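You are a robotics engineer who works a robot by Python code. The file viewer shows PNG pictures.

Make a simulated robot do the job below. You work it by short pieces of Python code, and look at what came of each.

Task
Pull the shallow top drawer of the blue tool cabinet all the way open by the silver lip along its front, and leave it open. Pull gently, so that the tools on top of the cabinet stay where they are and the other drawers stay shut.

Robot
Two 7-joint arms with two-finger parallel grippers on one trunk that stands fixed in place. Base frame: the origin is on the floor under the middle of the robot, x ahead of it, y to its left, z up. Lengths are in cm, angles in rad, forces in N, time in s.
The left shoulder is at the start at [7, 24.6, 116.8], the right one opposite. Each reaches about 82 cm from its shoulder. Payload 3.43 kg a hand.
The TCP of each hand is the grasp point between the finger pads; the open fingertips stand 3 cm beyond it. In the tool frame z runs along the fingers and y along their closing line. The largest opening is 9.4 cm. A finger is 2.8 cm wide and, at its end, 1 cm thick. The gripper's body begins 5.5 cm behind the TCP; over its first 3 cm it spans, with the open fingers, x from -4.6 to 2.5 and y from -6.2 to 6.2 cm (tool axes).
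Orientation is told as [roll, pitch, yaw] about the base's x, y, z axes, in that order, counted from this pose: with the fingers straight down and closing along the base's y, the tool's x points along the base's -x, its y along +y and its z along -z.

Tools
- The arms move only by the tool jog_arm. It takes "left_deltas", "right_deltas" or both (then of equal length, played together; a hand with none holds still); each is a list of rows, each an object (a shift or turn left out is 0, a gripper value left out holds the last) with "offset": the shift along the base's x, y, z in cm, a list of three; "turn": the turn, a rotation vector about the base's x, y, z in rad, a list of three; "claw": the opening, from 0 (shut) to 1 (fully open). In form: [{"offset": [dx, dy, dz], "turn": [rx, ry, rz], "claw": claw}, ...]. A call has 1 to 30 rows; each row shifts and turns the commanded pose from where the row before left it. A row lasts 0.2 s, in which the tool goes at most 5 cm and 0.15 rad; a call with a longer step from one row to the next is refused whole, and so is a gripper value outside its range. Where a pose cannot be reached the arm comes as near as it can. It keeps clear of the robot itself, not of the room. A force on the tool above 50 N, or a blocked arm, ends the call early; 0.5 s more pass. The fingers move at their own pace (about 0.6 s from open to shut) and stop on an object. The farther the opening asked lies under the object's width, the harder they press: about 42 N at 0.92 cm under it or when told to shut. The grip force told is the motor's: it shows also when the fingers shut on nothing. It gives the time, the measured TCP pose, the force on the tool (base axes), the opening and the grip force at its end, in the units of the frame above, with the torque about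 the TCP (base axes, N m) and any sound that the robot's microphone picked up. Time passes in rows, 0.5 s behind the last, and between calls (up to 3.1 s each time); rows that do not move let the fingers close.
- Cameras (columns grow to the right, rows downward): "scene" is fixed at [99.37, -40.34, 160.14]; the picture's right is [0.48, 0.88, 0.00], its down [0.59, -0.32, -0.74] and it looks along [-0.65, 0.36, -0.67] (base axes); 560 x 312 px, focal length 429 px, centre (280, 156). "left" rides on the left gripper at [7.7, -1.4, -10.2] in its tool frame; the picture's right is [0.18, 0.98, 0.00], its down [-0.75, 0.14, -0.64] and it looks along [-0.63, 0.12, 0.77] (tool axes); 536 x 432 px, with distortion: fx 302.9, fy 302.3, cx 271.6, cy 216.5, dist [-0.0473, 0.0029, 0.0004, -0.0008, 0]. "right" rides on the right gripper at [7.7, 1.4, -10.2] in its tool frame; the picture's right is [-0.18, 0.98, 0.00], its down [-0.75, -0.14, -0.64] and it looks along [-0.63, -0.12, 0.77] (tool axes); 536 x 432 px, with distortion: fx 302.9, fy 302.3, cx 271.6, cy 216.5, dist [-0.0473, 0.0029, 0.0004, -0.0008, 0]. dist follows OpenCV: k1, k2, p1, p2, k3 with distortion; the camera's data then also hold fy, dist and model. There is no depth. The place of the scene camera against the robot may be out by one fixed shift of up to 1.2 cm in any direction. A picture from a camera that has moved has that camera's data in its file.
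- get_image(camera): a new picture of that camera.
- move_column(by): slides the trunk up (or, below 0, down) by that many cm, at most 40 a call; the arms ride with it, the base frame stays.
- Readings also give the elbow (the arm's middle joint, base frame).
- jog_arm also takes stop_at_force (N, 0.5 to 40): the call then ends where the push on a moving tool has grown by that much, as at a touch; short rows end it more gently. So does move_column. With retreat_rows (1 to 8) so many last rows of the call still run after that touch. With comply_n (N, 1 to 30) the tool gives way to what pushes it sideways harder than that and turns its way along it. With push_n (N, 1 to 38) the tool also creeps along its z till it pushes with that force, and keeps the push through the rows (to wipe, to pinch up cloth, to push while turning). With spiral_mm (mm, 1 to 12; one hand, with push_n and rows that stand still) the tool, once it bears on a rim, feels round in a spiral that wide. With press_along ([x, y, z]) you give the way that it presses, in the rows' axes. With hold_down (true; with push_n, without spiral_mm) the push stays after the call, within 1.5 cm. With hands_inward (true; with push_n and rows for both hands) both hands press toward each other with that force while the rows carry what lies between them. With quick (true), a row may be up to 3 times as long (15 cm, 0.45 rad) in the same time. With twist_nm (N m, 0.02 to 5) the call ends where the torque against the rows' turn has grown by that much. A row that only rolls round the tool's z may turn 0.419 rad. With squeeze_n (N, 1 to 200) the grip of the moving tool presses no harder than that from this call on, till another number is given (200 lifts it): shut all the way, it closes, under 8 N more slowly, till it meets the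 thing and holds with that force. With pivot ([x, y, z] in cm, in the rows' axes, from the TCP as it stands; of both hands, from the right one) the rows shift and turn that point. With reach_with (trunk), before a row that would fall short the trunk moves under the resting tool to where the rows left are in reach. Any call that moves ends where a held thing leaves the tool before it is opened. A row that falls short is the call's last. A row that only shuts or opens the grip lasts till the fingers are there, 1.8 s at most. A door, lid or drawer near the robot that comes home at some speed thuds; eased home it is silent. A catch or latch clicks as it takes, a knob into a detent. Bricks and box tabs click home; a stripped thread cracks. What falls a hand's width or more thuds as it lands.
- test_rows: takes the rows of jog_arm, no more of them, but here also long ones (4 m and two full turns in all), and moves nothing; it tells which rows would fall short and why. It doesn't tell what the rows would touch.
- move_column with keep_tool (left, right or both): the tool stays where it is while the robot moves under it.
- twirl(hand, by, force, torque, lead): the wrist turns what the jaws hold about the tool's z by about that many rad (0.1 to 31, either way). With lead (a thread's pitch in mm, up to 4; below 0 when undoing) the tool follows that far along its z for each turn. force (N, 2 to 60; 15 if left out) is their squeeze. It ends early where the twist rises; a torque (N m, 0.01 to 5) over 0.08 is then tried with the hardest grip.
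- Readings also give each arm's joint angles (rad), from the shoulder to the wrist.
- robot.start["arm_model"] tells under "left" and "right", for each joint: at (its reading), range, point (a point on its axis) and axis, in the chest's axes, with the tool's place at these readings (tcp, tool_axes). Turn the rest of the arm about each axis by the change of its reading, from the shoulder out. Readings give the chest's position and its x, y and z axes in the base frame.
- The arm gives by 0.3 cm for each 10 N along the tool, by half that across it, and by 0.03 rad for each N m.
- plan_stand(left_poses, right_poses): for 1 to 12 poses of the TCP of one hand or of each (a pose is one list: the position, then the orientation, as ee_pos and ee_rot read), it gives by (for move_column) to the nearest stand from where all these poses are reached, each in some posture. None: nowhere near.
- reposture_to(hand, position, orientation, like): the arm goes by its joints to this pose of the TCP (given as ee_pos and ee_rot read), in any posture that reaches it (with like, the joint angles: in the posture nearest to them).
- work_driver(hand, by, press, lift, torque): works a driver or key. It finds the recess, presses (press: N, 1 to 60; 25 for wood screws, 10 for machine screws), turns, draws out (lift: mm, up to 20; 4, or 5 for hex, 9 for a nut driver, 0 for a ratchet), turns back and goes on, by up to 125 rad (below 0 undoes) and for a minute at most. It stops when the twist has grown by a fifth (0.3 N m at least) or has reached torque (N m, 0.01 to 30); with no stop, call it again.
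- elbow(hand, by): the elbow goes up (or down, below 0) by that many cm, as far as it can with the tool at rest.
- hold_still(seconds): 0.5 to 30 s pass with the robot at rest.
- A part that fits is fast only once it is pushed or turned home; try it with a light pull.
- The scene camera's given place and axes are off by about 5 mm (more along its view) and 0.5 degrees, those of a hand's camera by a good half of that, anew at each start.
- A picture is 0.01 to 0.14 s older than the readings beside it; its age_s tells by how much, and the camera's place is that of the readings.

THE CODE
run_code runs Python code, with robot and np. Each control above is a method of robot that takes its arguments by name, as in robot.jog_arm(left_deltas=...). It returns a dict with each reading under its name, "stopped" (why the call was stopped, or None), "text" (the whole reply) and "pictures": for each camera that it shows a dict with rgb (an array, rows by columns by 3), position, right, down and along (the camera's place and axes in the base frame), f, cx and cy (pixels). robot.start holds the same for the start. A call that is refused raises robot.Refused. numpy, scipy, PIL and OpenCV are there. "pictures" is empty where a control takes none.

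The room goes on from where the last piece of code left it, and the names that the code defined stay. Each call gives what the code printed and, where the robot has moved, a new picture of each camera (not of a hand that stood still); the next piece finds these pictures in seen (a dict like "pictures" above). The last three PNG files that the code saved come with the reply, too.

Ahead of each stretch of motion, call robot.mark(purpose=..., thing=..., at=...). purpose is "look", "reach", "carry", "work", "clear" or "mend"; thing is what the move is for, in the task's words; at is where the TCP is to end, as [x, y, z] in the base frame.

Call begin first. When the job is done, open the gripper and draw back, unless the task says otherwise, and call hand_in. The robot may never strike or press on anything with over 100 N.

Request:
begin()

```text
The code runs in /workdir/runs/start0.
clock: 0.0
left_ee_pos: [47.22, 13.25, 117.12]
left_ee_rot: [-0.001, 0.0, 0.001]
left_wrist_force: [1.1, 0.0, 0.2]
left_moment: [-0.02, 0.01, 0.0]
left_opening: 9.42
left_grasp_force: 0.1
left_joint angles: [2.873, 0.113, 0.412, 1.696, 0.208, -1.48, 0.873]
left_elbow: [17.38, 26.64, 144.2]
right_ee_pos: [48.36, -33.15, 112.02]
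right_ee_rot: [-0.001, -0.002, 0.0]
right_wrist_force: [0.2, -0.3, 0.0]
right_moment: [-0.03, 0.0, 0.01]
right_opening: 9.4
right_grasp_force: 0.0
right_joint angles: [2.243, 1.117, 1.159, 1.754, 1.15, 2.128, 3.009]
right_elbow: [19.6, -49.74, 125.37]
trunk travel left (down, up): [-74.8, 9.2]
chest position: [0.04, 0.03, 116.78]
chest axes: [[1.0, 0.0, -0.0001], [0.0, 1.0, 0.0001], [0.0001, -0.0001, 1.0]]
at 0 s; pictures: scene, right, left
```

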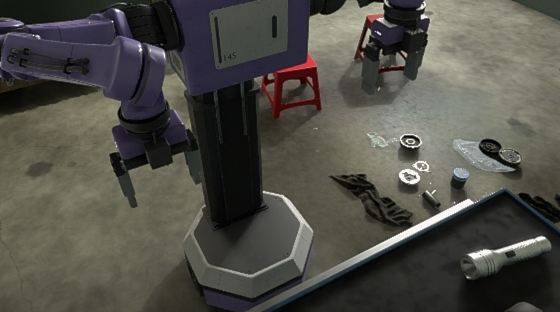

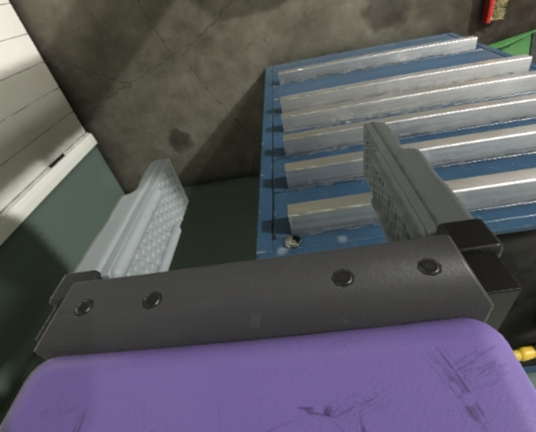

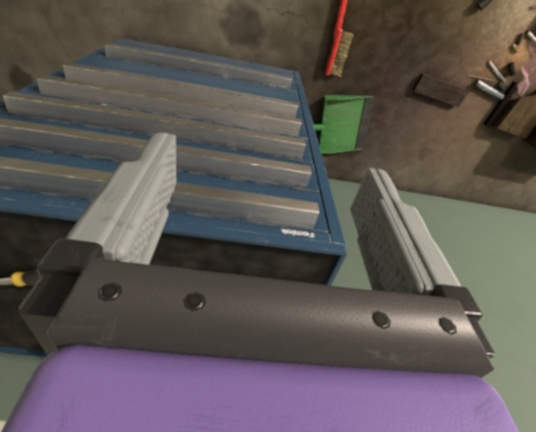

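```python
from PIL import Image
import cv2
P=robot.start['pictures']
for k,p in P.items():
    print(k,{a:(np.round(b,3).tolist() if a!='rgb' and not isinstance(b,str) else '') for a,b in p.items()})
    Image.fromarray(p['rgb']).resize((p['rgb'].shape[1]*3,p['rgb'].shape[0]*3),Image.LANCZOS).save(f'{k}0.png')
print(robot.start['arm_model'])
print(robot.start.keys())
```

```text
scene {'position': [99.37, -40.34, 160.14], 'right': [0.48, 0.877, 0.0], 'down': [0.586, -0.321, -0.744], 'along': [-0.653, 0.357, -0.668], 'f': 428.6, 'cx': 280.0, 'cy': 156.0, 'age_s': 0.113, 'rgb': ''}
right {'position': [40.57, -31.62, 122.25], 'right': [0.184, 0.983, -0.001], 'down': [0.753, -0.14, 0.643], 'along': [0.632, -0.119, -0.766], 'f': 302.9, 'cx': 271.6, 'cy': 216.5, 'fy': 302.3, 'dist': [-0.047, 0.003, 0.0, -0.001, 0.0], 'model': '', 'age_s': 0.136, 'rgb': ''}
left {'position': [39.42, 11.84, 127.16], 'right': [-0.184, 0.983, 0.001], 'down': [0.754, 0.141, 0.642], 'along': [0.631, 0.119, -0.767], 'f': 302.9, 'cx': 271.6, 'cy': 216.5, 'fy': 302.3, 'dist': [-0.047, 0.003, 0.0, -0.001, 0.0], 'model': '', 'age_s': 0.106, 'rgb': ''}
{'left': {'at': [2.87264, 0.11397, 0.41155, 1.69576, 0.20769, -1.47969, 0.87336], 'range': [[-1.15192, 2.96706], [-0.40143, 2.56563], [-2.56563, 2.56563], [0.03491, 2.51327], [-2.86234, 2.86234], [-2.86234, 2.86234], [-3.00197, 3.00197]], 'point': [[6.99, 17.72, 0.01], [6.99, 24.64, 0.0], [9.28, 25.63, 8.32], [17.28, 26.76, 27.14], [27.55, 22.58, 26.49], [47.02, 13.29, 19.27], [47.02, 13.29, 13.77]], 'axis': [[0.0, -1.0, 0.0001], [-0.9641, 0.0, 0.2657], [-0.2639, -0.1139, -0.9578], [0.3579, 0.9105, -0.2069], [-0.8558, 0.4085, 0.3174], [-0.6646, -0.5559, 0.4993], [-0.0012, 0.0, 1.0]], 'slides': [False, False, False, False, False, False, False], 'tcp': [47.04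, 13.29, 0.27], 'tool_axes': [[-1.0, 0.0005, -0.0012], [0.0005, 1.0, 0.0], [0.0012, 0.0, -1.0]]}, 'right': {'at': [2.24292, 1.11719, 1.15907, 1.75406, 1.15, 2.12738, 3.00877], 'range': [[-1.15192, 2.96706], [-0.40143, 2.56563], [-2.56563, 2.56563], [0.03491, 2.51327], [-2.86234, 2.86234], [-2.86234, 2.86234], [-3.00197, 3.00197]], 'point': [[6.99, -17.69, 0.01], [6.99, -24.61, 0.01], [9.96, -32.42, 2.38], [19.56, -49.45, 8.51], [29.78, -45.87, 10.98], [48.35, -33.16, 14.32], [48.36, -33.17, 8.82]], 'axis': [[0.0, -1.0, 0.0001], [0.6227, -0.0001, -0.7824], [0.3429, -0.8988, 0.273], [-0.2892, 0.1755, 0.941], [0.8163, 0.5587, 0.1467], [0.1153, 0.8581, -0.5004], [0.0011, -0.0004, -1.0]], 'slides': [False, False, False, False, False, False, False], 'tcp': [48.37, -33.17, -4.68], 'tool_axes': [[-1.0, 0.0002, -0.0011], [0.0002, 1.0, -0.0004], [0.0011, -0.0004, -1.0]]}}
dict_keys(['stopped', 'text', 'clock', 'left_ee_pos', 'left_ee_rot', 'left_wrist_force', 'left_moment', 'left_opening', 'left_grasp_force', 'left_joint angles', 'left_elbow', 'right_ee_pos', 'right_ee_rot', 'right_wrist_force', 'right_moment', 'right_opening', 'right_grasp_force', 'right_joint angles', 'right_elbow', 'trunk travel left (down, up)', 'chest position', 'chest axes', 'pictures', 'arm_model'])
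at 0 s; pictures: scene0.png, right0.png, left0.png
```

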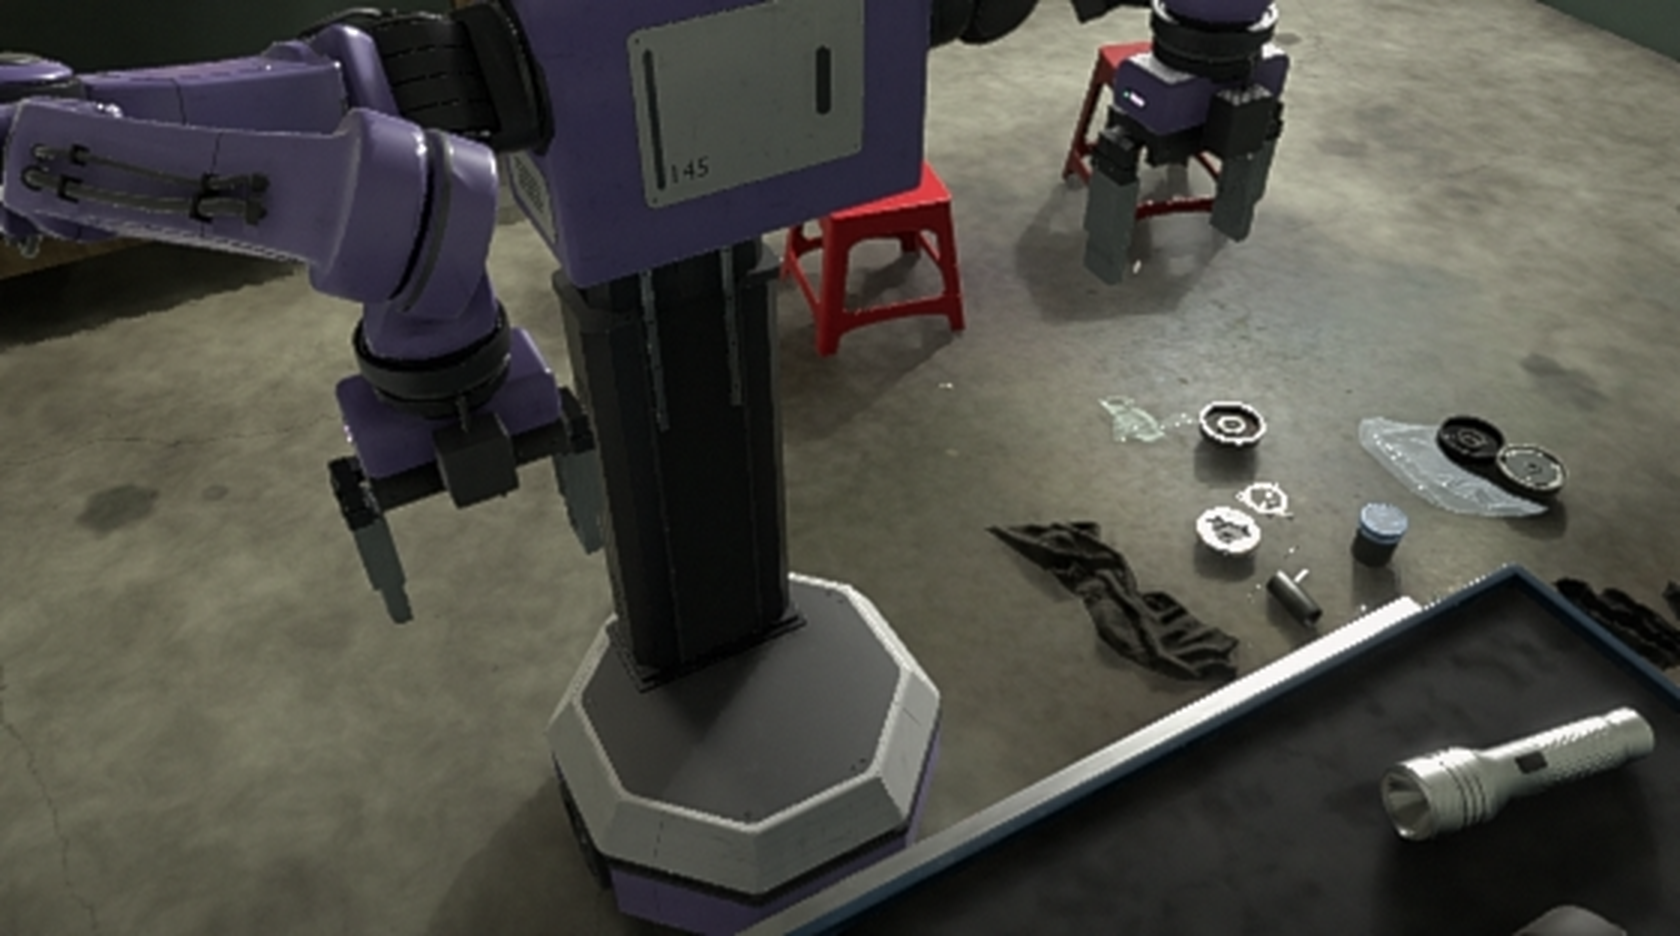

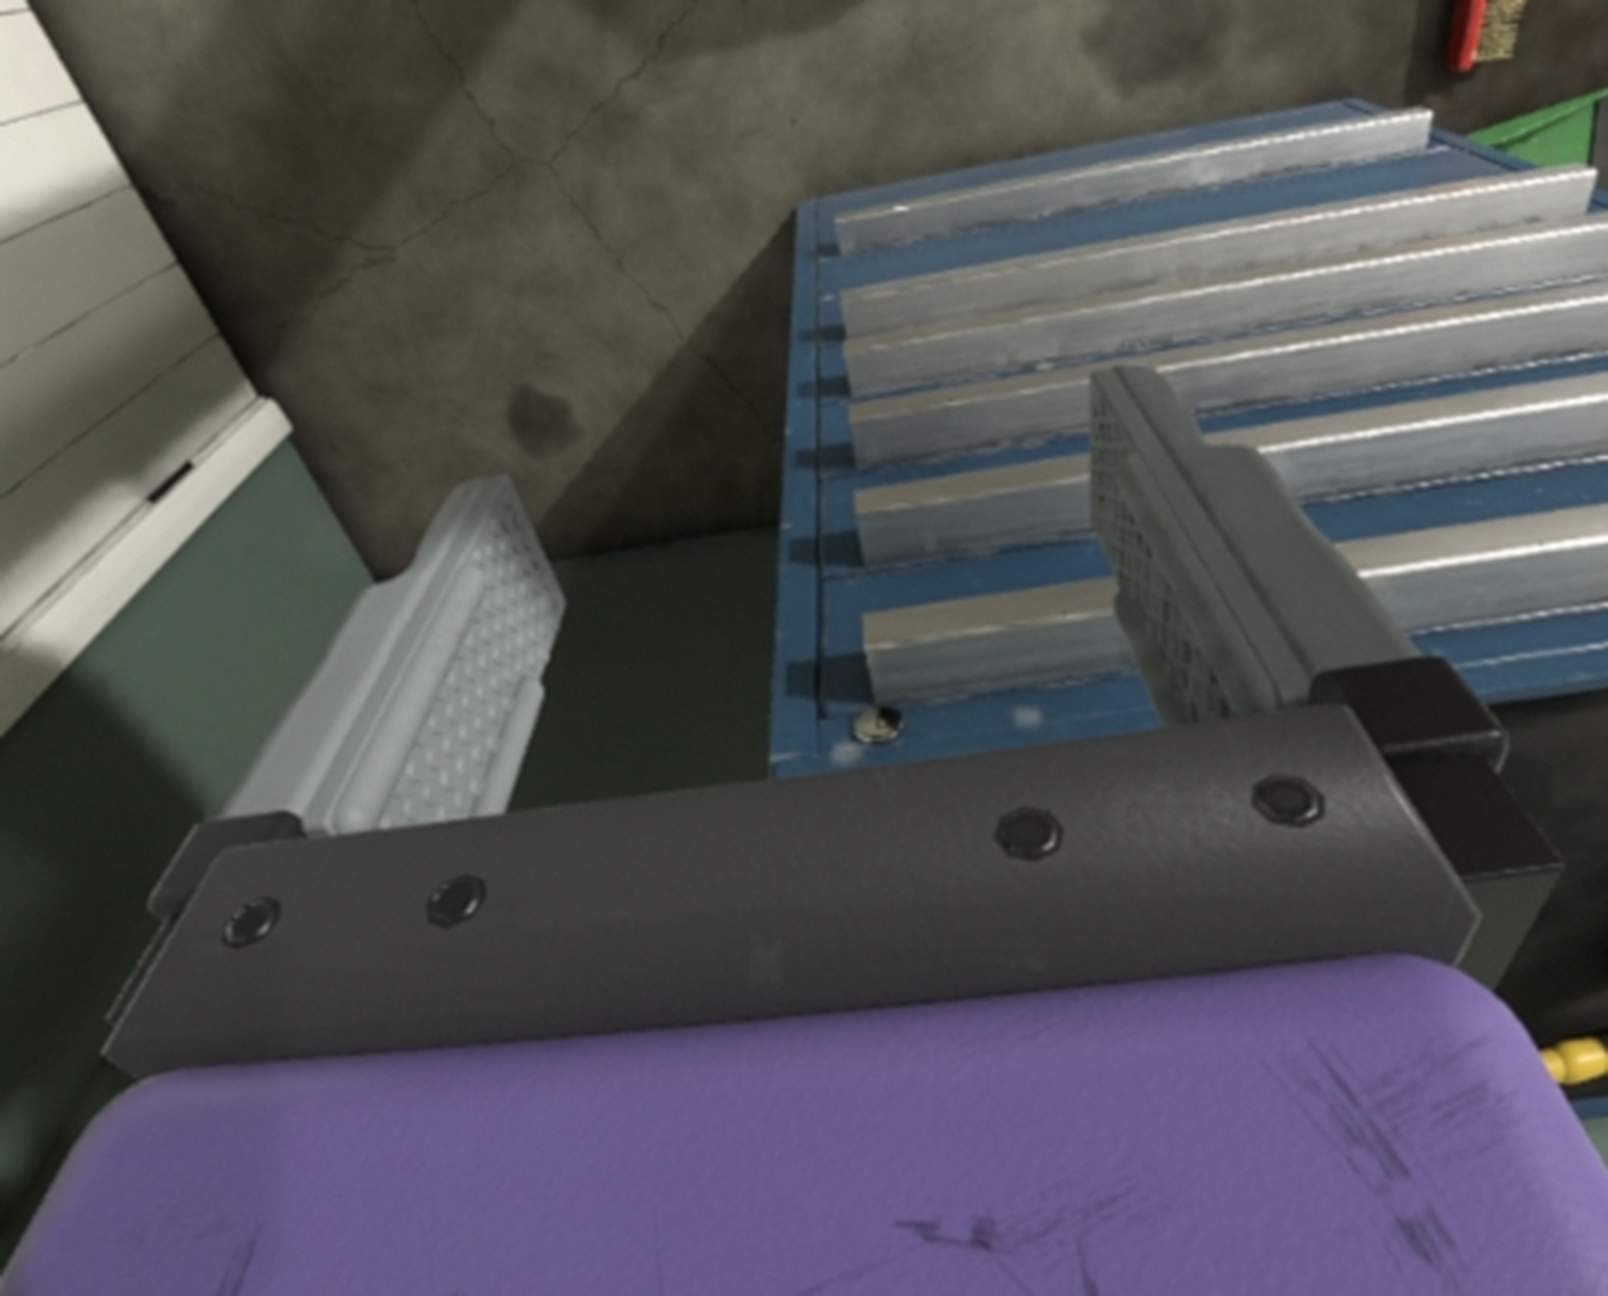

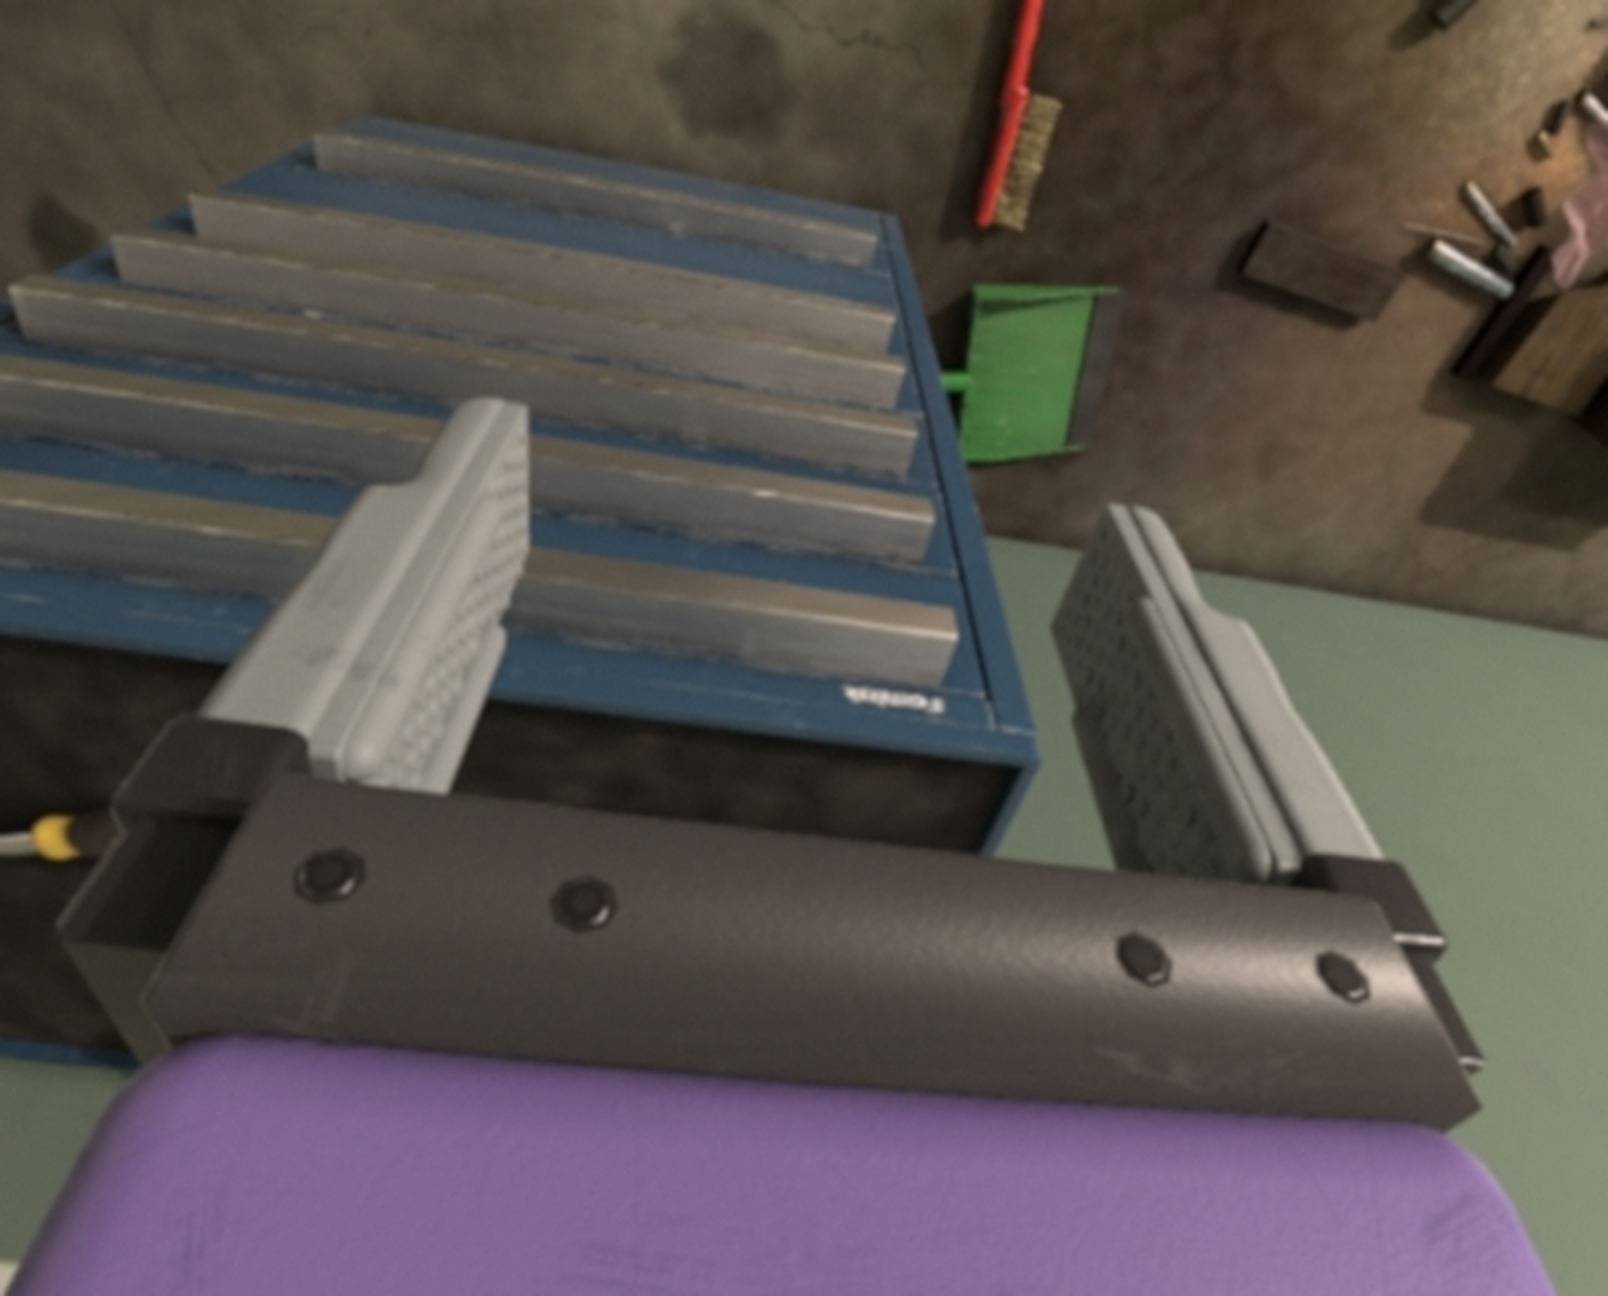

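```python
def ray(p,u,v):
    if 'dist' in p and p['dist'] is not None:
        K=np.array([[p['f'],0,p['cx']],[0,p.get('fy',p['f']),p['cy']],[0,0,1]])
        x,y=cv2.undistortPoints(np.array([[[u,v]]],float),K,np.array(p['dist'],float))[0,0]
    else:
        x,y=(u-p['cx'])/p['f'],(v-p['cy'])/p['f']
    d=np.array(p['right'])*x+np.array(p['down'])*y+np.array(p['along'])
    return np.array(p['position'],float),d/np.linalg.norm(d)
def proj(p,X):
    X=np.atleast_2d(np.array(X,float))-np.array(p['position'])
    c=np.stack([X@np.array(p['right']),X@np.array(p['down']),X@np.array(p['along'])],1)
    K=np.array([[p['f'],0,p['cx']],[0,p.get('fy',p['f']),p['cy']],[0,0,1]])
    return cv2.projectPoints(c,np.zeros(3),np.zeros(3),K,np.array(p.get('dist',[0]*5),float))[0][:,0]
def tri(*rs):
    A=np.zeros((3,3));b=np.zeros(3)
    for o,d in rs:
        M=np.eye(3)-np.outer(d,d);A+=M;b+=M@o
    X=np.linalg.solve(A,b)
    return X,[round(float(np.linalg.norm(np.cross(X-o,d))),2) for o,d in rs]
def r3(k,u,v): return ray(P[k],(u+.5)/3-.5,(v+.5)/3-.5)
for n,a,b in [('bot-y',('right',797,200),('left',362,117)),('bot+y',('right',1358,98),('left',897,214)),
 ('l6-y',('right',836,222),('left',314,139)),('l6+y',('right',1432,113),('left',878,237)),
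 ('l5-y',('right',842,297),('left',190,199)),('l5+y',('right',1596,172),('left',895,319)),
 ('l4-y',('right',845,352),('left',111,241)),('l3-y',('right',849,420),('left',10,292)),
 ('l1+y',('left',957,634),('scene',1407,598)),('top+y',('left',1038,760),('scene',1515,565))]:
    X,e=tri(r3(*a),r3(*b));print(n,X.round(1),e)
def crop(p,box,s,name):
    im=Image.fromarray(p['rgb']).crop(box);im.resize((im.width*s,im.height*s),Image.BICUBIC).save(name)
crop(P['left'],(260,140,360,280),8,'c1.png')
crop(P['right'],(245,140,385,270),8,'c2.png')
crop(P['scene'],(410,170,540,250),10,'c3.png')
```

```text
bot-y [ 68.4 -39.3   1.7] [0.22, 0.22]
bot+y [68.3 28.1  1.2] [0.06, 0.06]
l6-y [ 65.5 -34.3  26.2] [0.22, 0.22]
l6+y [65.3 23.5 25.5] [0.06, 0.06]
l5-y [ 65.3 -34.1  49.8] [0.41, 0.41]
l5+y [65.5 23.8 48.9] [0.2, 0.2]
l4-y [ 65.6 -34.2  60.4] [0.4, 0.4]
l3-y [ 65.6 -34.2  71. ] [0.38, 0.38]
l1+y [65.  23.5 93.4] [0.04, 0.04]
top+y [68.5 28.1 97.7] [0.08, 0.08]
at 0 s; pictures: c1.png, c2.png, c3.png
```

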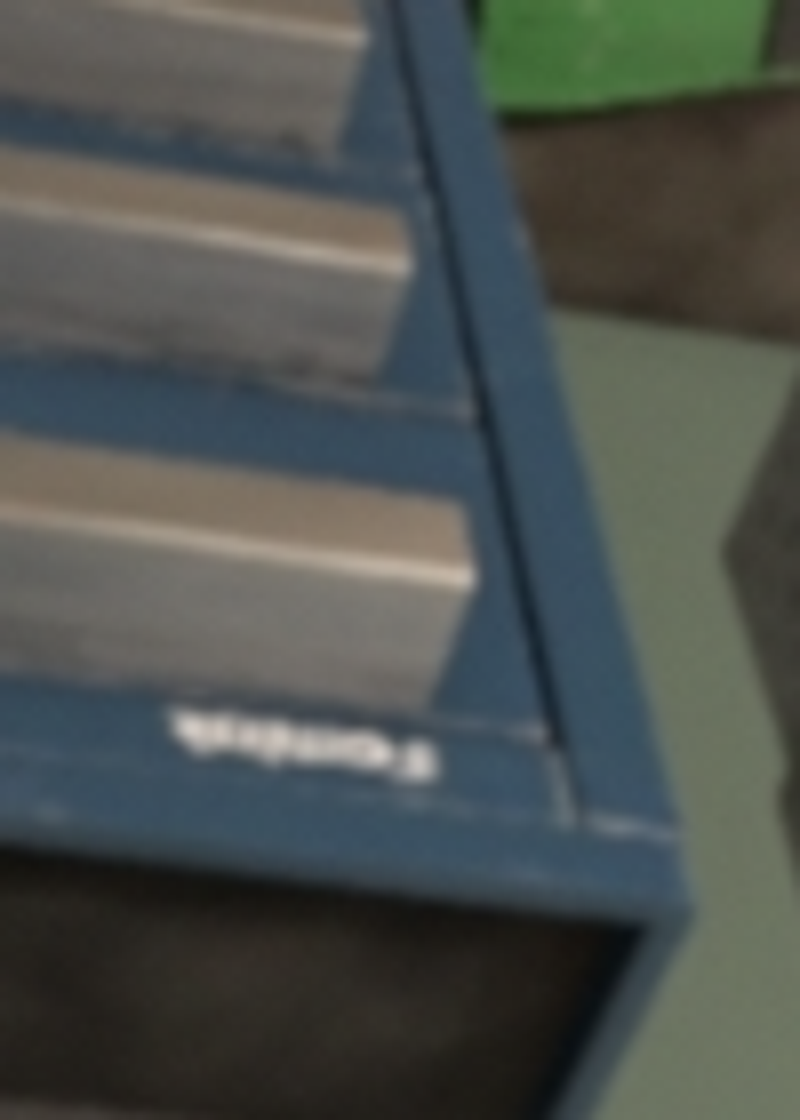

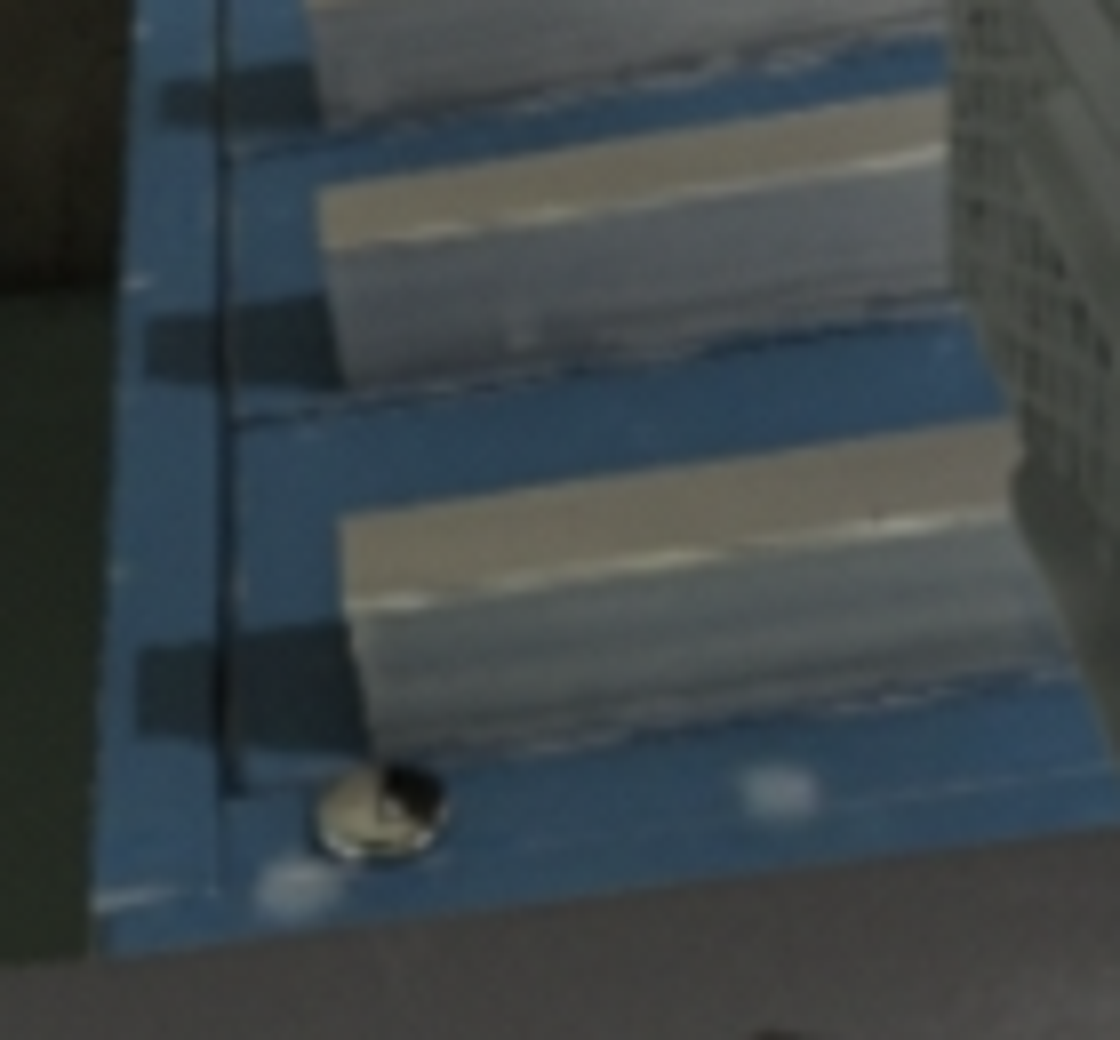

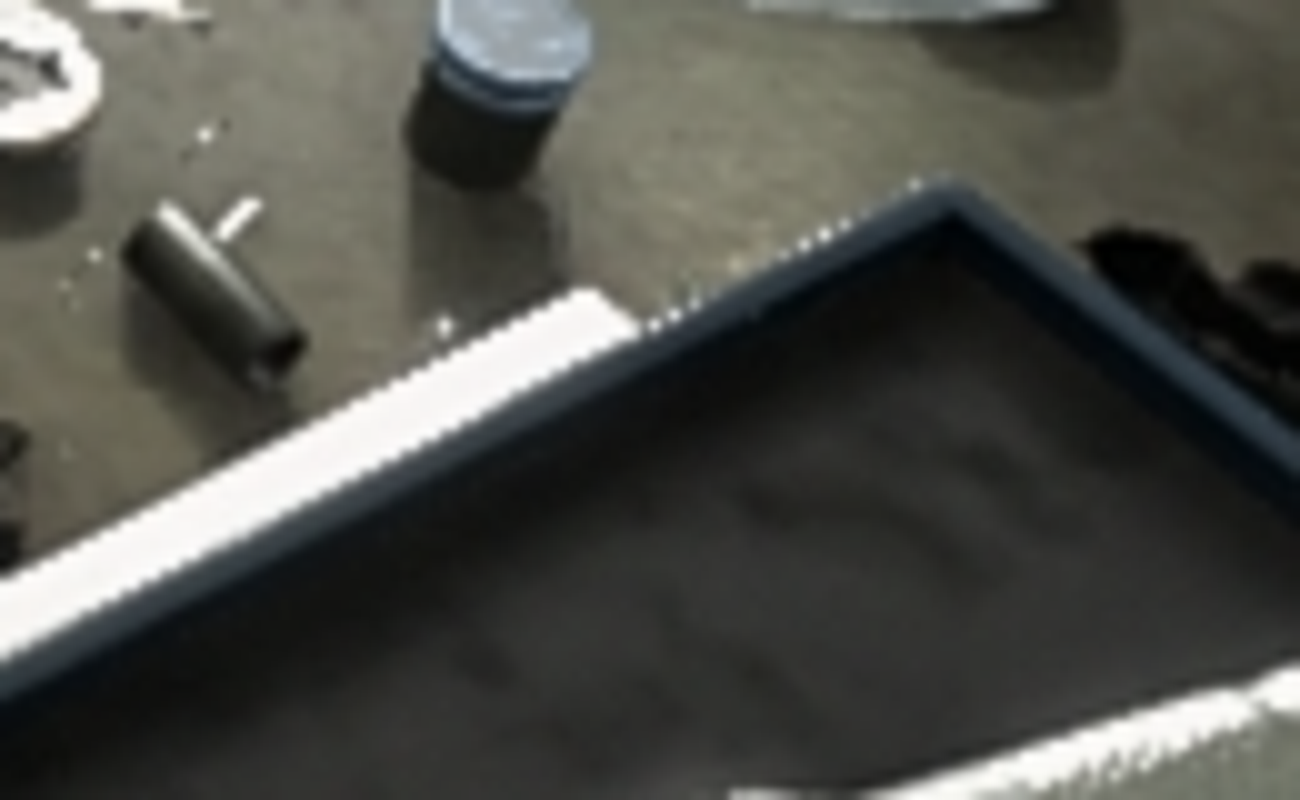

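```python
def hit(r,ax,val):
    o,d=r;return o+d*(val-o[ax])/d[ax]
def rc(p,box,s,u,v): return ray(p,box[0]+(u+.5)/s-.5,box[1]+(v+.5)/s-.5)
L=lambda u,v: rc(P['left'],(260,140),8,u,v)
R=lambda u,v: rc(P['right'],(245,140),8,u,v)
for n,r,x in [('L front top',L(476,580),65.3),('L front bottom',L(463,503),65.3),('L back top',L(428,712),68.4),('L gap top',L(548,738),68.4),('L gap bottom',L(476,415),68.4),('L2 front top',L(412,268),65.3),('L2 fb',L(402,212),65.3),('L2 back',L(375,385),68.4),('top',L(695,905),68.4),
 ('R front top',R(347,607),65.3),('R front bottom',R(339,521),65.3),('R back',R(372,757),68.4),('R gap top',R(235,795),68.4),('R gap bot',R(232,425),68.4),('R2 ft',R(324,250),65.3),('R2 fb',R(318,190),65.3),('R2 back',R(348,392),68.4)]:
    print(n,hit(r,0,x).round(2))
# scene line of the lip's front edge
for u,v in [(1407,598),(1230,684),(900,850),(740,932)]:
    print(hit(r3('scene',u,v),2,93.0).round(2))
```

```text
L front top [65.3  23.72 93.16]
L front bottom [65.3  23.75 90.85]
L back top [68.4  23.66 93.37]
L gap top [68.4  25.98 93.64]
L gap bottom [68.4  25.89 83.09]
L2 front top [65.3  23.63 82.53]
L2 fb [65.3  23.65 80.17]
L2 back [68.4  23.63 82.53]
top [68.4  28.13 97.58]
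R front top [ 65.3  -34.16  92.53]
R front bottom [ 65.3  -34.2   90.28]
R back [ 68.4  -34.22  92.78]
R gap top [ 68.4  -36.55  93.25]
R gap bot [ 68.4  -36.56  82.65]
R2 ft [ 65.3  -34.17  81.68]
R2 fb [ 65.3  -34.21  79.36]
R2 back [ 68.4  -34.19  82.11]
[64.74 24.   93.  ]
[64.64  7.9  93.  ]
[ 64.8  -17.46  93.  ]
[ 64.94 -27.92  93.  ]
at 0 s; pictures: none, as the robot has not moved
```

```python
from scipy.spatial.transform import Rotation as Rot
print(hit(r3('left',60,1062),2,97.5).round(1),hit(r3('right',1595,1115),2,97.3).round(1))
R0=np.diag([-1.,1,-1])
def Rtool(rpy): return Rot.from_euler('xyz',rpy).as_matrix()@R0
def rpy(Rm): return Rot.from_matrix(Rm@R0.T).as_euler('xyz')
def Rgrip(yaw,s,pitch=0):
    z=np.array([np.cos(yaw)*np.cos(pitch),np.sin(yaw)*np.cos(pitch),-np.sin(pitch)])
    y=np.array([0,0,1.])*s; y=y-z*(y@z); y/=np.linalg.norm(y)
    return np.stack([np.cross(y,z),y,z],1)
S=robot.start
for hand,yy,yaws in [('right',-12,[0,.35,.6]),('left',2,[0,-.35,-.6])]:
  for yaw in yaws:
    for s in (1,-1):
        Rg=Rgrip(yaw,s);p0=np.array(S[hand+'_ee_pos']);Rs=Rtool(S[hand+'_ee_rot'])
        rv=Rot.from_matrix(Rg@Rs.T).as_rotvec()
        g=np.array([64.8,yy,91.7]);pre=g-np.array([9,0,0])
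        rows=[dict(offset=(pre-p0).tolist(),turn=rv.tolist()),dict(offset=[9,0,0])]+[dict(offset=[-5,0,0])]*8
        r=robot.test_rows(**{hand+'_deltas':rows})
        print(hand,yaw,s,round(np.linalg.norm(rv),2),r['text'],'\n')
```

```text
[112.8 -30.8  97.5] [112.    9.5  97.3]
right 0 1 2.09 right hand would fall short: row 1, 2, 3, 4, 5, 6, 7, 8, 9, 10 (row 1: joint 3, 7 at its end (1 is at the shoulder); short by 26.3 cm and 1.833 rad; another posture of the arm reaches the last pose; with reach_with the robot looks for a place from which the rows are in reach) 

right 0 -1 2.09 every row is in reach 

right 0.35 1 1.91 right hand would fall short: row 1, 2, 3, 4, 5, 6, 7, 8, 9, 10 (row 1: joint 3, 7 at its end (1 is at the shoulder); short by 25.9 cm and 1.623 rad; another posture of the arm reaches the last pose; with reach_with the robot looks for a place from which the rows are in reach) 

right 0.35 -1 2.31 right hand would fall short: row 8, 9, 10 (row 8: joint 3, 7 at its end (1 is at the shoulder); short by 5.2 cm and 0.0 rad; another posture of the arm reaches the last pose; with reach_with the robot looks for a place from which the rows are in reach) 

right 0.6 1 1.79 right hand would fall short: row 1, 2, 3, 4, 5, 6, 7, 8, 9, 10 (row 1: joint 3, 7 at its end (1 is at the shoulder); short by 25.6 cm and 1.501 rad; another posture of the arm reaches the last pose; with reach_with the robot looks for a place from which the rows are in reach) 

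right 0.6 -1 2.47 right hand would fall short: row 5, 6, 7, 8, 9, 10 (row 5: joint 3, 7 at its end (1 is at the shoulder); short by 3.1 cm and 0.017 rad; the last pose is in reach with the trunk moved by 5.0 cm; with reach_with the robot looks for a place from which the rows are in reach) 

left 0 1 2.1 left hand would fall short: row 9, 10 (row 9: joint 5, 6 at its end (1 is at the shoulder); short by 0.4 cm and 0.0 rad; another posture of the arm reaches the last pose; with reach_with the robot looks for a place from which the rows are in reach) 

left 0 -1 2.09 left hand would fall short: row 7, 8, 9, 10 (row 7: the arm would meet the robot's body; short by 0.9 cm and 0.0 rad; another posture of the arm reaches the last pose; with reach_with the robot looks for a place from which the rows are in reach) 

left -0.35 1 2.31 every row is in reach 

left -0.35 -1 1.9 every row is in reach 

left -0.6 1 2.47 left hand would fall short: row 2, 3 (row 2: the arm would meet the robot's body; short by 5.8 cm and 0.0 rad; another posture of the arm reaches the last pose; with reach_with the robot looks for a place from which the rows are in reach) 

left -0.6 -1 1.79 every row is in reach
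at 0 s; pictures: scene
```

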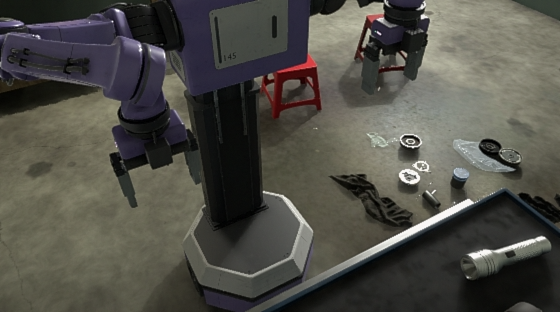

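```python
def interp(p0,Ra,p1,Rb,n):
    rv=Rot.from_matrix(Rb@Ra.T).as_rotvec()
    return [dict(offset=((np.array(p1)-p0)/n).tolist(),turn=(rv/n).tolist()) for i in range(n)]
for hand,yys,yaws in [('left',[-5,-1,3],[-.2,-.35,-.5]),('right',[-6,-12],[0,.15])]:
 for yy in yys:
  for yaw in yaws:
        Rg=Rgrip(yaw,-1);p0=np.array(S[hand+'_ee_pos']);Rs=Rtool(S[hand+'_ee_rot'])
        g=np.array([64.7,yy,91.7]);pre=g-np.array([9,0,0])
        rows=interp(p0,Rs,pre,Rg,4)+[dict(offset=[9,0,0])]+[dict(offset=[-2,0,0])]*23
        r=robot.test_rows(**{hand+'_deltas':rows})
        print(hand,yy,yaw,r['text'][:190])
print(r.keys())
```

```text
left -5 -0.2 left hand would fall short: row 20, 21, 22, 23, 24, 25, 26, 27, 28 (row 20: joint 2, 6 at its end (1 is at the shoulder); short by 1.0 cm and 0.0 rad; another posture of the arm reaches the 
left -5 -0.35 every row is in reach
left -5 -0.5 every row is in reach
left -1 -0.2 left hand would fall short: row 20, 21, 22, 23, 24, 25, 26, 27, 28 (row 20: joint 2, 6 at its end (1 is at the shoulder); short by 1.8 cm and 0.0 rad; another posture of the arm reaches the 
left -1 -0.35 every row is in reach
left -1 -0.5 every row is in reach
left 3 -0.2 left hand would fall short: row 19, 20, 21, 22, 23, 24, 25, 26, 27, 28 (row 19: the arm would meet the robot's body; short by 0.9 cm and 0.0 rad; another posture of the arm reaches the last 
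left 3 -0.35 every row is in reach
left 3 -0.5 every row is in reach
right -6 0 every row is in reach
right -6 0.15 every row is in reach
right -12 0 every row is in reach
right -12 0.15 every row is in reach
dict_keys(['stopped', 'text', 'every row is in reach', 'pictures'])
at 0 s; pictures: scene
```

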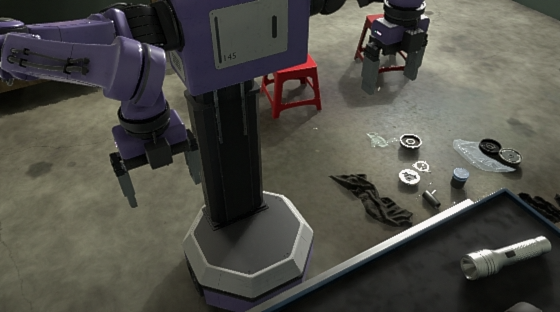

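```python
from scipy.optimize import least_squares
AM=S['arm_model'];CH=np.array(S['chest position'])
def fk(hand,q):
    m=AM[hand];T=np.eye(4);pts=[]
    for i in range(7):
        a=np.array(m['axis'][i]);a/=np.linalg.norm(a);p=np.array(m['point'][i])
        pts.append(T[:3,:3]@p+T[:3,3]+CH)
        Rm=Rot.from_rotvec(a*(q[i]-m['at'][i])).as_matrix();A=np.eye(4);A[:3,:3]=Rm;A[:3,3]=p-Rm@p;T=T@A
    return T[:3,:3]@np.array(m['tcp'])+T[:3,3]+CH,T[:3,:3]@np.array(m['tool_axes']).T,np.array(pts)
def ik(hand,q0,p,Rm):
    rg=np.array(AM[hand]['range']);q0=np.clip(q0,rg[:,0]+1e-3,rg[:,1]-1e-3)
    def f(q):
        a,b,_=fk(hand,q);return np.r_[a-p,30*Rot.from_matrix(b@Rm.T).as_rotvec(),.3*(q-q0)]
    s=least_squares(f,q0,bounds=(rg[:,0],rg[:,1]));return s.x,np.linalg.norm(s.fun[:6])
np.set_printoptions(suppress=True,linewidth=200)
for hand,yy,yaw in [('right',-6,0),('right',-6,.15),('left',-4,-.4)]:
    Rg=Rgrip(yaw,-1);p=np.array(S[hand+'_ee_pos']);Rm=Rtool(S[hand+'_ee_rot']);q=np.array(AM[hand]['at'])
    g=np.array([64.7,yy,91.7]);pre=g-np.array([9,0,0])
    rows=interp(p,Rm,pre,Rg,15)+[dict(offset=[3,0,0])]*3+[dict(offset=[-3,0,0])]*15
    print(hand,yy,yaw)
    for i,rw in enumerate(rows):
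        p=p+rw['offset'];Rm=Rot.from_rotvec(rw.get('turn',[0,0,0])).as_matrix()@Rm
        q,e=ik(hand,q,p,Rm)
        if i%3==2: print(p.round(1),q.round(2),round(e,2),fk(hand,q)[2][3].round(0),fk(hand,q)[2][5].round(0))
# chest lower front corners / column
print(hit(r3('scene',578,285),1,-13).round(1),hit(r3('scene',922,188),1,13).round(1))
```

```text
right -6 0
[ 49.8 -27.7 108. ] [1.69 1.07 1.7  2.   0.6  2.2  3.  ] 0.0 [ 23. -49. 119.] [ 45. -24. 126.]
[ 51.3 -22.3 103.9] [1.51 0.94 1.7  2.15 0.15 2.16 3.  ] 0.0 [ 26. -46. 116.] [ 41. -16. 119.]
[ 52.8 -16.9  99.8] [ 1.43  0.79  1.49  2.17 -0.31  2.1   3.  ] 0.0 [ 29. -43. 114.] [ 38. -11. 110.]
[ 54.2 -11.4  95.8] [ 1.37  0.62  1.27  2.06 -0.71  2.01  3.  ] 0.0 [ 32. -39. 111.] [ 36.  -8. 101.]
[55.7 -6.  91.7] [ 1.24  0.48  1.17  1.82 -1.06  1.83  3.  ] 0.0 [ 32. -36. 107.] [37. -6. 92.]
[64.7 -6.  91.7] [ 0.91  0.43  1.67  1.5  -1.06  1.32  3.  ] 0.01 [ 29. -34. 100.] [46. -6. 92.]
[55.7 -6.  91.7] [ 0.81  0.55  1.64  1.82 -1.22  1.57  2.84] 0.0 [ 26. -37.  99.] [37. -6. 92.]
[46.7 -6.  91.7] [ 0.67  0.61  1.59  2.06 -1.45  1.79  2.67] 0.0 [ 23. -39.  97.] [28. -6. 92.]
[37.7 -6.  91.7] [ 0.48  0.64  1.53  2.22 -1.75  1.96  2.51] 0.0 [ 18. -39.  95.] [19. -6. 92.]
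[28.7 -6.  91.7] [ 0.24  0.64  1.46  2.29 -2.1   2.06  2.38] 0.0 [ 13. -39.  92.] [10. -6. 92.]
[19.7 -6.  91.7] [-0.02  0.62  1.38  2.27 -2.45  2.13  2.32] 0.0 [  6. -39.  92.] [ 1. -6. 92.]
right -6 0.15
[ 49.8 -27.7 108. ] [1.67 1.09 1.72 2.02 0.61 2.16 3.  ] 0.0 [ 23. -49. 119.] [ 44. -24. 126.]
[ 51.3 -22.3 103.9] [1.45 0.98 1.75 2.19 0.16 2.08 3.  ] 0.0 [ 25. -47. 115.] [ 40. -17. 119.]
[ 52.8 -16.9  99.8] [ 1.34  0.86  1.57  2.22 -0.3   1.96  3.  ] 0.0 [ 28. -45. 112.] [ 37. -12. 110.]
[ 54.2 -11.4  95.8] [ 1.22  0.73  1.41  2.11 -0.74  1.78  3.  ] 0.0 [ 29. -42. 108.] [ 36. -10. 101.]
[55.7 -6.  91.7] [ 0.92  0.63  1.52  1.87 -1.15  1.41  3.  ] 0.01 [ 27. -39. 101.] [37. -9. 92.]
[64.7 -6.  91.7] [ 0.69  0.45  1.97  1.55 -1.1   0.95  3.  ] 0.01 [ 25. -35.  96.] [46. -9. 92.]
[55.7 -6.  91.7] [ 0.53  0.58  1.94  1.87 -1.21  1.15  2.87] 0.0 [ 21. -38.  95.] [37. -9. 92.]
[46.7 -6.  91.7] [ 0.37  0.67  1.89  2.11 -1.39  1.33  2.77] 0.0 [ 17. -40.  94.] [28. -9. 92.]
[37.7 -6.  91.7] [ 0.18  0.72  1.81  2.27 -1.65  1.47  2.69] 0.0 [ 12. -42.  94.] [19. -9. 92.]
[28.7 -6.  91.7] [-0.03  0.75  1.7   2.35 -1.98  1.59  2.64] 0.0 [  7. -42.  94.] [10. -9. 92.]
[19.7 -6.  91.7] [-0.24  0.76  1.57  2.33 -2.33  1.71  2.61] 0.0 [  2. -42.  94.] [ 1. -9. 92.]
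left -4 -0.4
[ 48.9   9.8 112. ] [ 2.86  0.17  0.4   1.89  0.12 -0.9   0.81] 0.0 [ 18.  28. 144.] [ 45.  15. 130.]
[ 50.6   6.3 107. ] [ 2.75  0.22  0.42  2.07  0.04 -0.25  0.69] 0.0 [ 20.  30. 142.] [ 43.  15. 122.]
[ 52.3   2.9 101.9] [ 2.47  0.27  0.51  2.14 -0.16  0.44  0.57] 0.0 [ 27.  31. 137.] [ 40.  13. 113.]
[54.  -0.6 96.8] [ 2.1   0.18  0.58  2.03 -0.47  1.11  0.54] 0.0 [ 33.  28. 129.] [ 39.   9. 102.]
[55.7 -4.  91.7] [ 1.75 -0.04  0.59  1.72 -0.7   1.64  0.53] 0.0 [ 36.  22. 120.] [38.  3. 92.]
[64.7 -4.  91.7] [ 1.67 -0.03  0.61  1.38 -0.64  1.3   0.71] 0.0 [ 36.  22. 117.] [47.  3. 92.]
[55.7 -4.  91.7] [ 1.75 -0.04  0.59  1.72 -0.7   1.64  0.54] 0.0 [ 36.  22. 120.] [38.  3. 92.]
[46.7 -4.  91.7] [ 1.8  -0.14  0.57  1.97 -0.78  2.02  0.37] 0.0 [ 35.  19. 121.] [29.  3. 92.]
[37.7 -4.  91.7] [ 1.84 -0.38  0.56  2.14 -0.84  2.46  0.21] 0.0 [ 33.  12. 121.] [20.  3. 92.]
[28.7 -4.  91.7] [ 1.73 -0.4   0.65  2.24 -1.2   2.86 -0.26] 2.59 [ 33.  12. 119.] [13.  3. 93.]
[19.7 -4.  91.7] [ 1.64 -0.4   0.73  2.31 -1.24  2.86 -0.39] 8.35 [ 33.  12. 116.] [ 9.  3. 95.]
[ -2.6 -13.   91.6] [ 16.4  13.  104.3]
at 0 s; pictures: none, as the robot has not moved
```

```python
def ease(n,k=3):
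    w=np.array([min(1,(i+1)/(k+1),(n-i)/(k+1)) for i in range(n)]);return w/w.sum()
Rg=Rgrip(0,-1);p0=np.array(S['right_ee_pos']);Rs=Rtool(S['right_ee_rot'])
pre=np.array([57.5,-6,91.7]);rv=Rot.from_matrix(Rg@Rs.T).as_rotvec()
w=ease(18);c=np.cumsum(w)
rows=[dict(offset=((pre-p0)*a).tolist(),turn=(rv*a).tolist(),claw=float(1-.42*b)) for a,b in zip(w,c)]
t=robot.test_rows(right_deltas=rows+[dict(offset=[7.5,0,0])]+[dict(offset=[-5,0,0])]*9);print(t['text'],np.linalg.norm(rv)*w.max())
if 'every row is in reach' in t['text']:
    robot.mark(purpose='reach',thing='silver lip of the top drawer',at=pre.tolist())
    r=robot.jog_arm(right_deltas=rows);print(r['text'])
```

```text
every row is in reach 0.13951092789849925
clock: 4.1
left_ee_pos: [47.24, 13.25, 117.1]
left_ee_rot: [-0.001, 0.0, 0.001]
left_wrist_force: [-0.1, -0.8, 0.1]
left_moment: [-0.05, -0.02, -0.02]
left_opening: 9.42
left_grasp_force: 0.0
left_joint angles: [2.871, 0.113, 0.412, 1.696, 0.208, -1.477, 0.873]
left_elbow: [17.57, 26.83, 143.86]
right_ee_pos: [57.42, -6.1, 91.8]
right_ee_rot: [-1.571, -0.005, 1.564]
right_wrist_force: [0.7, 0.3, -0.5]
right_moment: [0.0, -0.02, -0.03]
right_opening: 5.63
right_grasp_force: 0.0
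right_joint angles: [1.126, 0.503, 1.319, 1.765, -1.077, 1.703, 2.983]
right_elbow: [30.84, -36.22, 104.64]
right joints allow a turn about the tool's z of: [0.0, -5.236]
trunk travel left (down, up): [-74.8, 9.2]
chest position: [-0.06, 0.17, 116.81]
chest axes: [[1.0, 0.0, -0.0001], [0.0, 1.0, -0.0001], [0.0001, 0.0001, 1.0]]
at 4 s; pictures: scene, right
```

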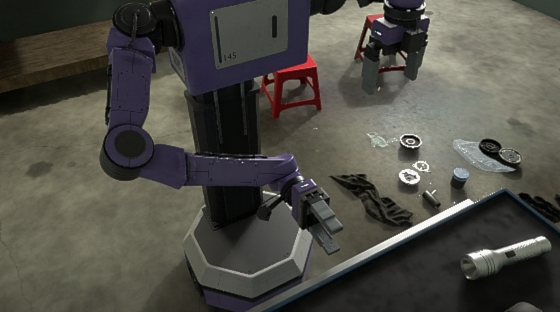

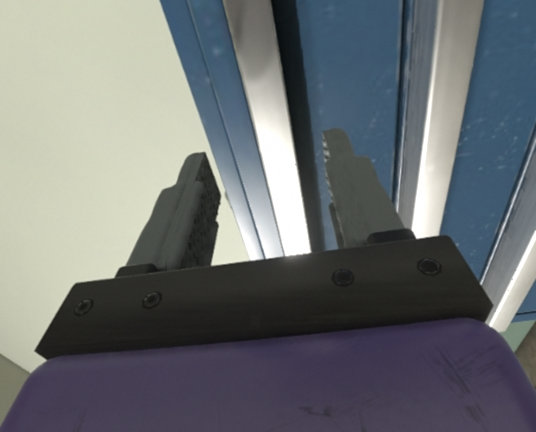

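```python
P1=dict(seen);p=P1['right'];print(p['position'])
crop(p,(140,0,536,280),4,'c1.png')
g=p['rgb'].astype(float)
for v in (10,60,120,180,220):
    row=g[v,:,0];d=np.convolve(row,[1,0,-1],'same')
    idx=[u for u in range(150,530) if abs(d[u])>22 and abs(d[u])>=abs(d[u-1]) and abs(d[u])>abs(d[u+1])]
    print(v,[(u,int(d[u]),round(hit(ray(p,u,v),0,65.3)[2],2),round(hit(ray(p,u,v),0,68.4)[2],2)) for u in idx])
crop(P1['scene'],(250,150,450,312),7,'c2.png')
```

```text
[ 47.29 -13.81  90.28]
10 [(163, -101, np.float64(95.91), np.float64(96.88)), (189, 29, np.float64(94.63), np.float64(95.37)), (224, 56, np.float64(92.9), np.float64(93.36)), (272, -72, np.float64(90.54), np.float64(90.59)), (297, 25, np.float64(89.32), np.float64(89.15)), (402, -52, np.float64(84.1), np.float64(83.03)), (409, 23, np.float64(83.75), np.float64(82.62)), (414, 33, np.float64(83.49), np.float64(82.32)), (437, 41, np.float64(82.33), np.float64(80.96)), (442, -25, np.float64(82.07), np.float64(80.66)), (482, -51, np.float64(80.01), np.float64(78.24))]
60 [(180, -109, np.float64(95.92), np.float64(96.89)), (237, 72, np.float64(92.86), np.float64(93.3)), (280, -83, np.float64(90.56), np.float64(90.6)), (303, 28, np.float64(89.32), np.float64(89.16)), (400, -49, np.float64(84.07), np.float64(83.0)), (406, 35, np.float64(83.74), np.float64(82.61)), (409, -31, np.float64(83.57), np.float64(82.42)), (432, 62, np.float64(82.3), np.float64(80.93)), (436, -39, np.float64(82.08), np.float64(80.67)), (473, -67, np.float64(80.01), np.float64(78.24))]
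120 [(201, -78, np.float64(95.91), np.float64(96.87)), (223, 38, np.float64(94.58), np.float64(95.32)), (252, 98, np.float64(92.83), np.float64(93.27)), (289, -109, np.float64(90.6), np.float64(90.66)), (310, 23, np.float64(89.34), np.float64(89.17)), (396, -31, np.float64(84.1), np.float64(83.03)), (402, 65, np.float64(83.73), np.float64(82.6)), (405, -37, np.float64(83.54), np.float64(82.38)), (425, 103, np.float64(82.3), np.float64(80.93)), (430, -51, np.float64(81.99), np.float64(80.56)), (462, -81, np.float64(79.98), np.float64(78.2))]
180 [(177, -123, np.float64(99.02), np.float64(100.52)), (215, 141, np.float64(96.38), np.float64(97.43)), (221, -58, np.float64(95.97), np.float64(96.94)), (239, -52, np.float64(94.72), np.float64(95.49)), (241, 61, np.float64(94.58), np.float64(95.32)), (264, -41, np.float64(93.0), np.float64(93.46)), (267, 120, np.float64(92.79), np.float64(93.22)), (299, -136, np.float64(90.58), np.float64(90.63)), (329, -24, np.float64(88.5), np.float64(88.2)), (392, -38, np.float64(84.1), np.float64(83.04)), (398, 127, np.float64(83.68), np.float64(82.54)), (400, -102, np.float64(83.53), np.float64(82.37)), (417, 99, np.float64(82.33), np.float64(80.96)), (450, -100, np.float64(79.96), np.float64(78.18)), (515, -26, np.float64(75.15), np.float64(72.55)), (519, 105, np.float64(74.85), np.float64(72.19)), (522, -118, np.float64(74.62), np.float64(71.93))]
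220 [(215, 131, np.float64(97.51), np.float64(98.75)), (237, 29, np.float64(95.82), np.float64(96.77)), (251, -74, np.float64(94.74), np.float64(95.51)), (254, 115, np.float64(94.51), np.float64(95.24)), (274, -56, np.float64(92.98), np.float64(93.45)), (276, 113, np.float64(92.83), np.float64(93.27)), (306, -133, np.float64(90.53), np.float64(90.57)), (332, -27, np.float64(88.53), np.float64(88.23)), (337, 32, np.float64(88.15), np.float64(87.78)), (401, 34, np.float64(83.17), np.float64(81.94)), (412, 106, np.float64(82.3), np.float64(80.92)), (441, -112, np.float64(79.99), np.float64(78.22)), (501, -27, np.float64(75.08), np.float64(72.46)), (504, 107, np.float64(74.83), np.float64(72.17)), (507, -109, np.float64(74.58), np.float64(71.88))]
at 4 s; pictures: c1.png, c2.png
```

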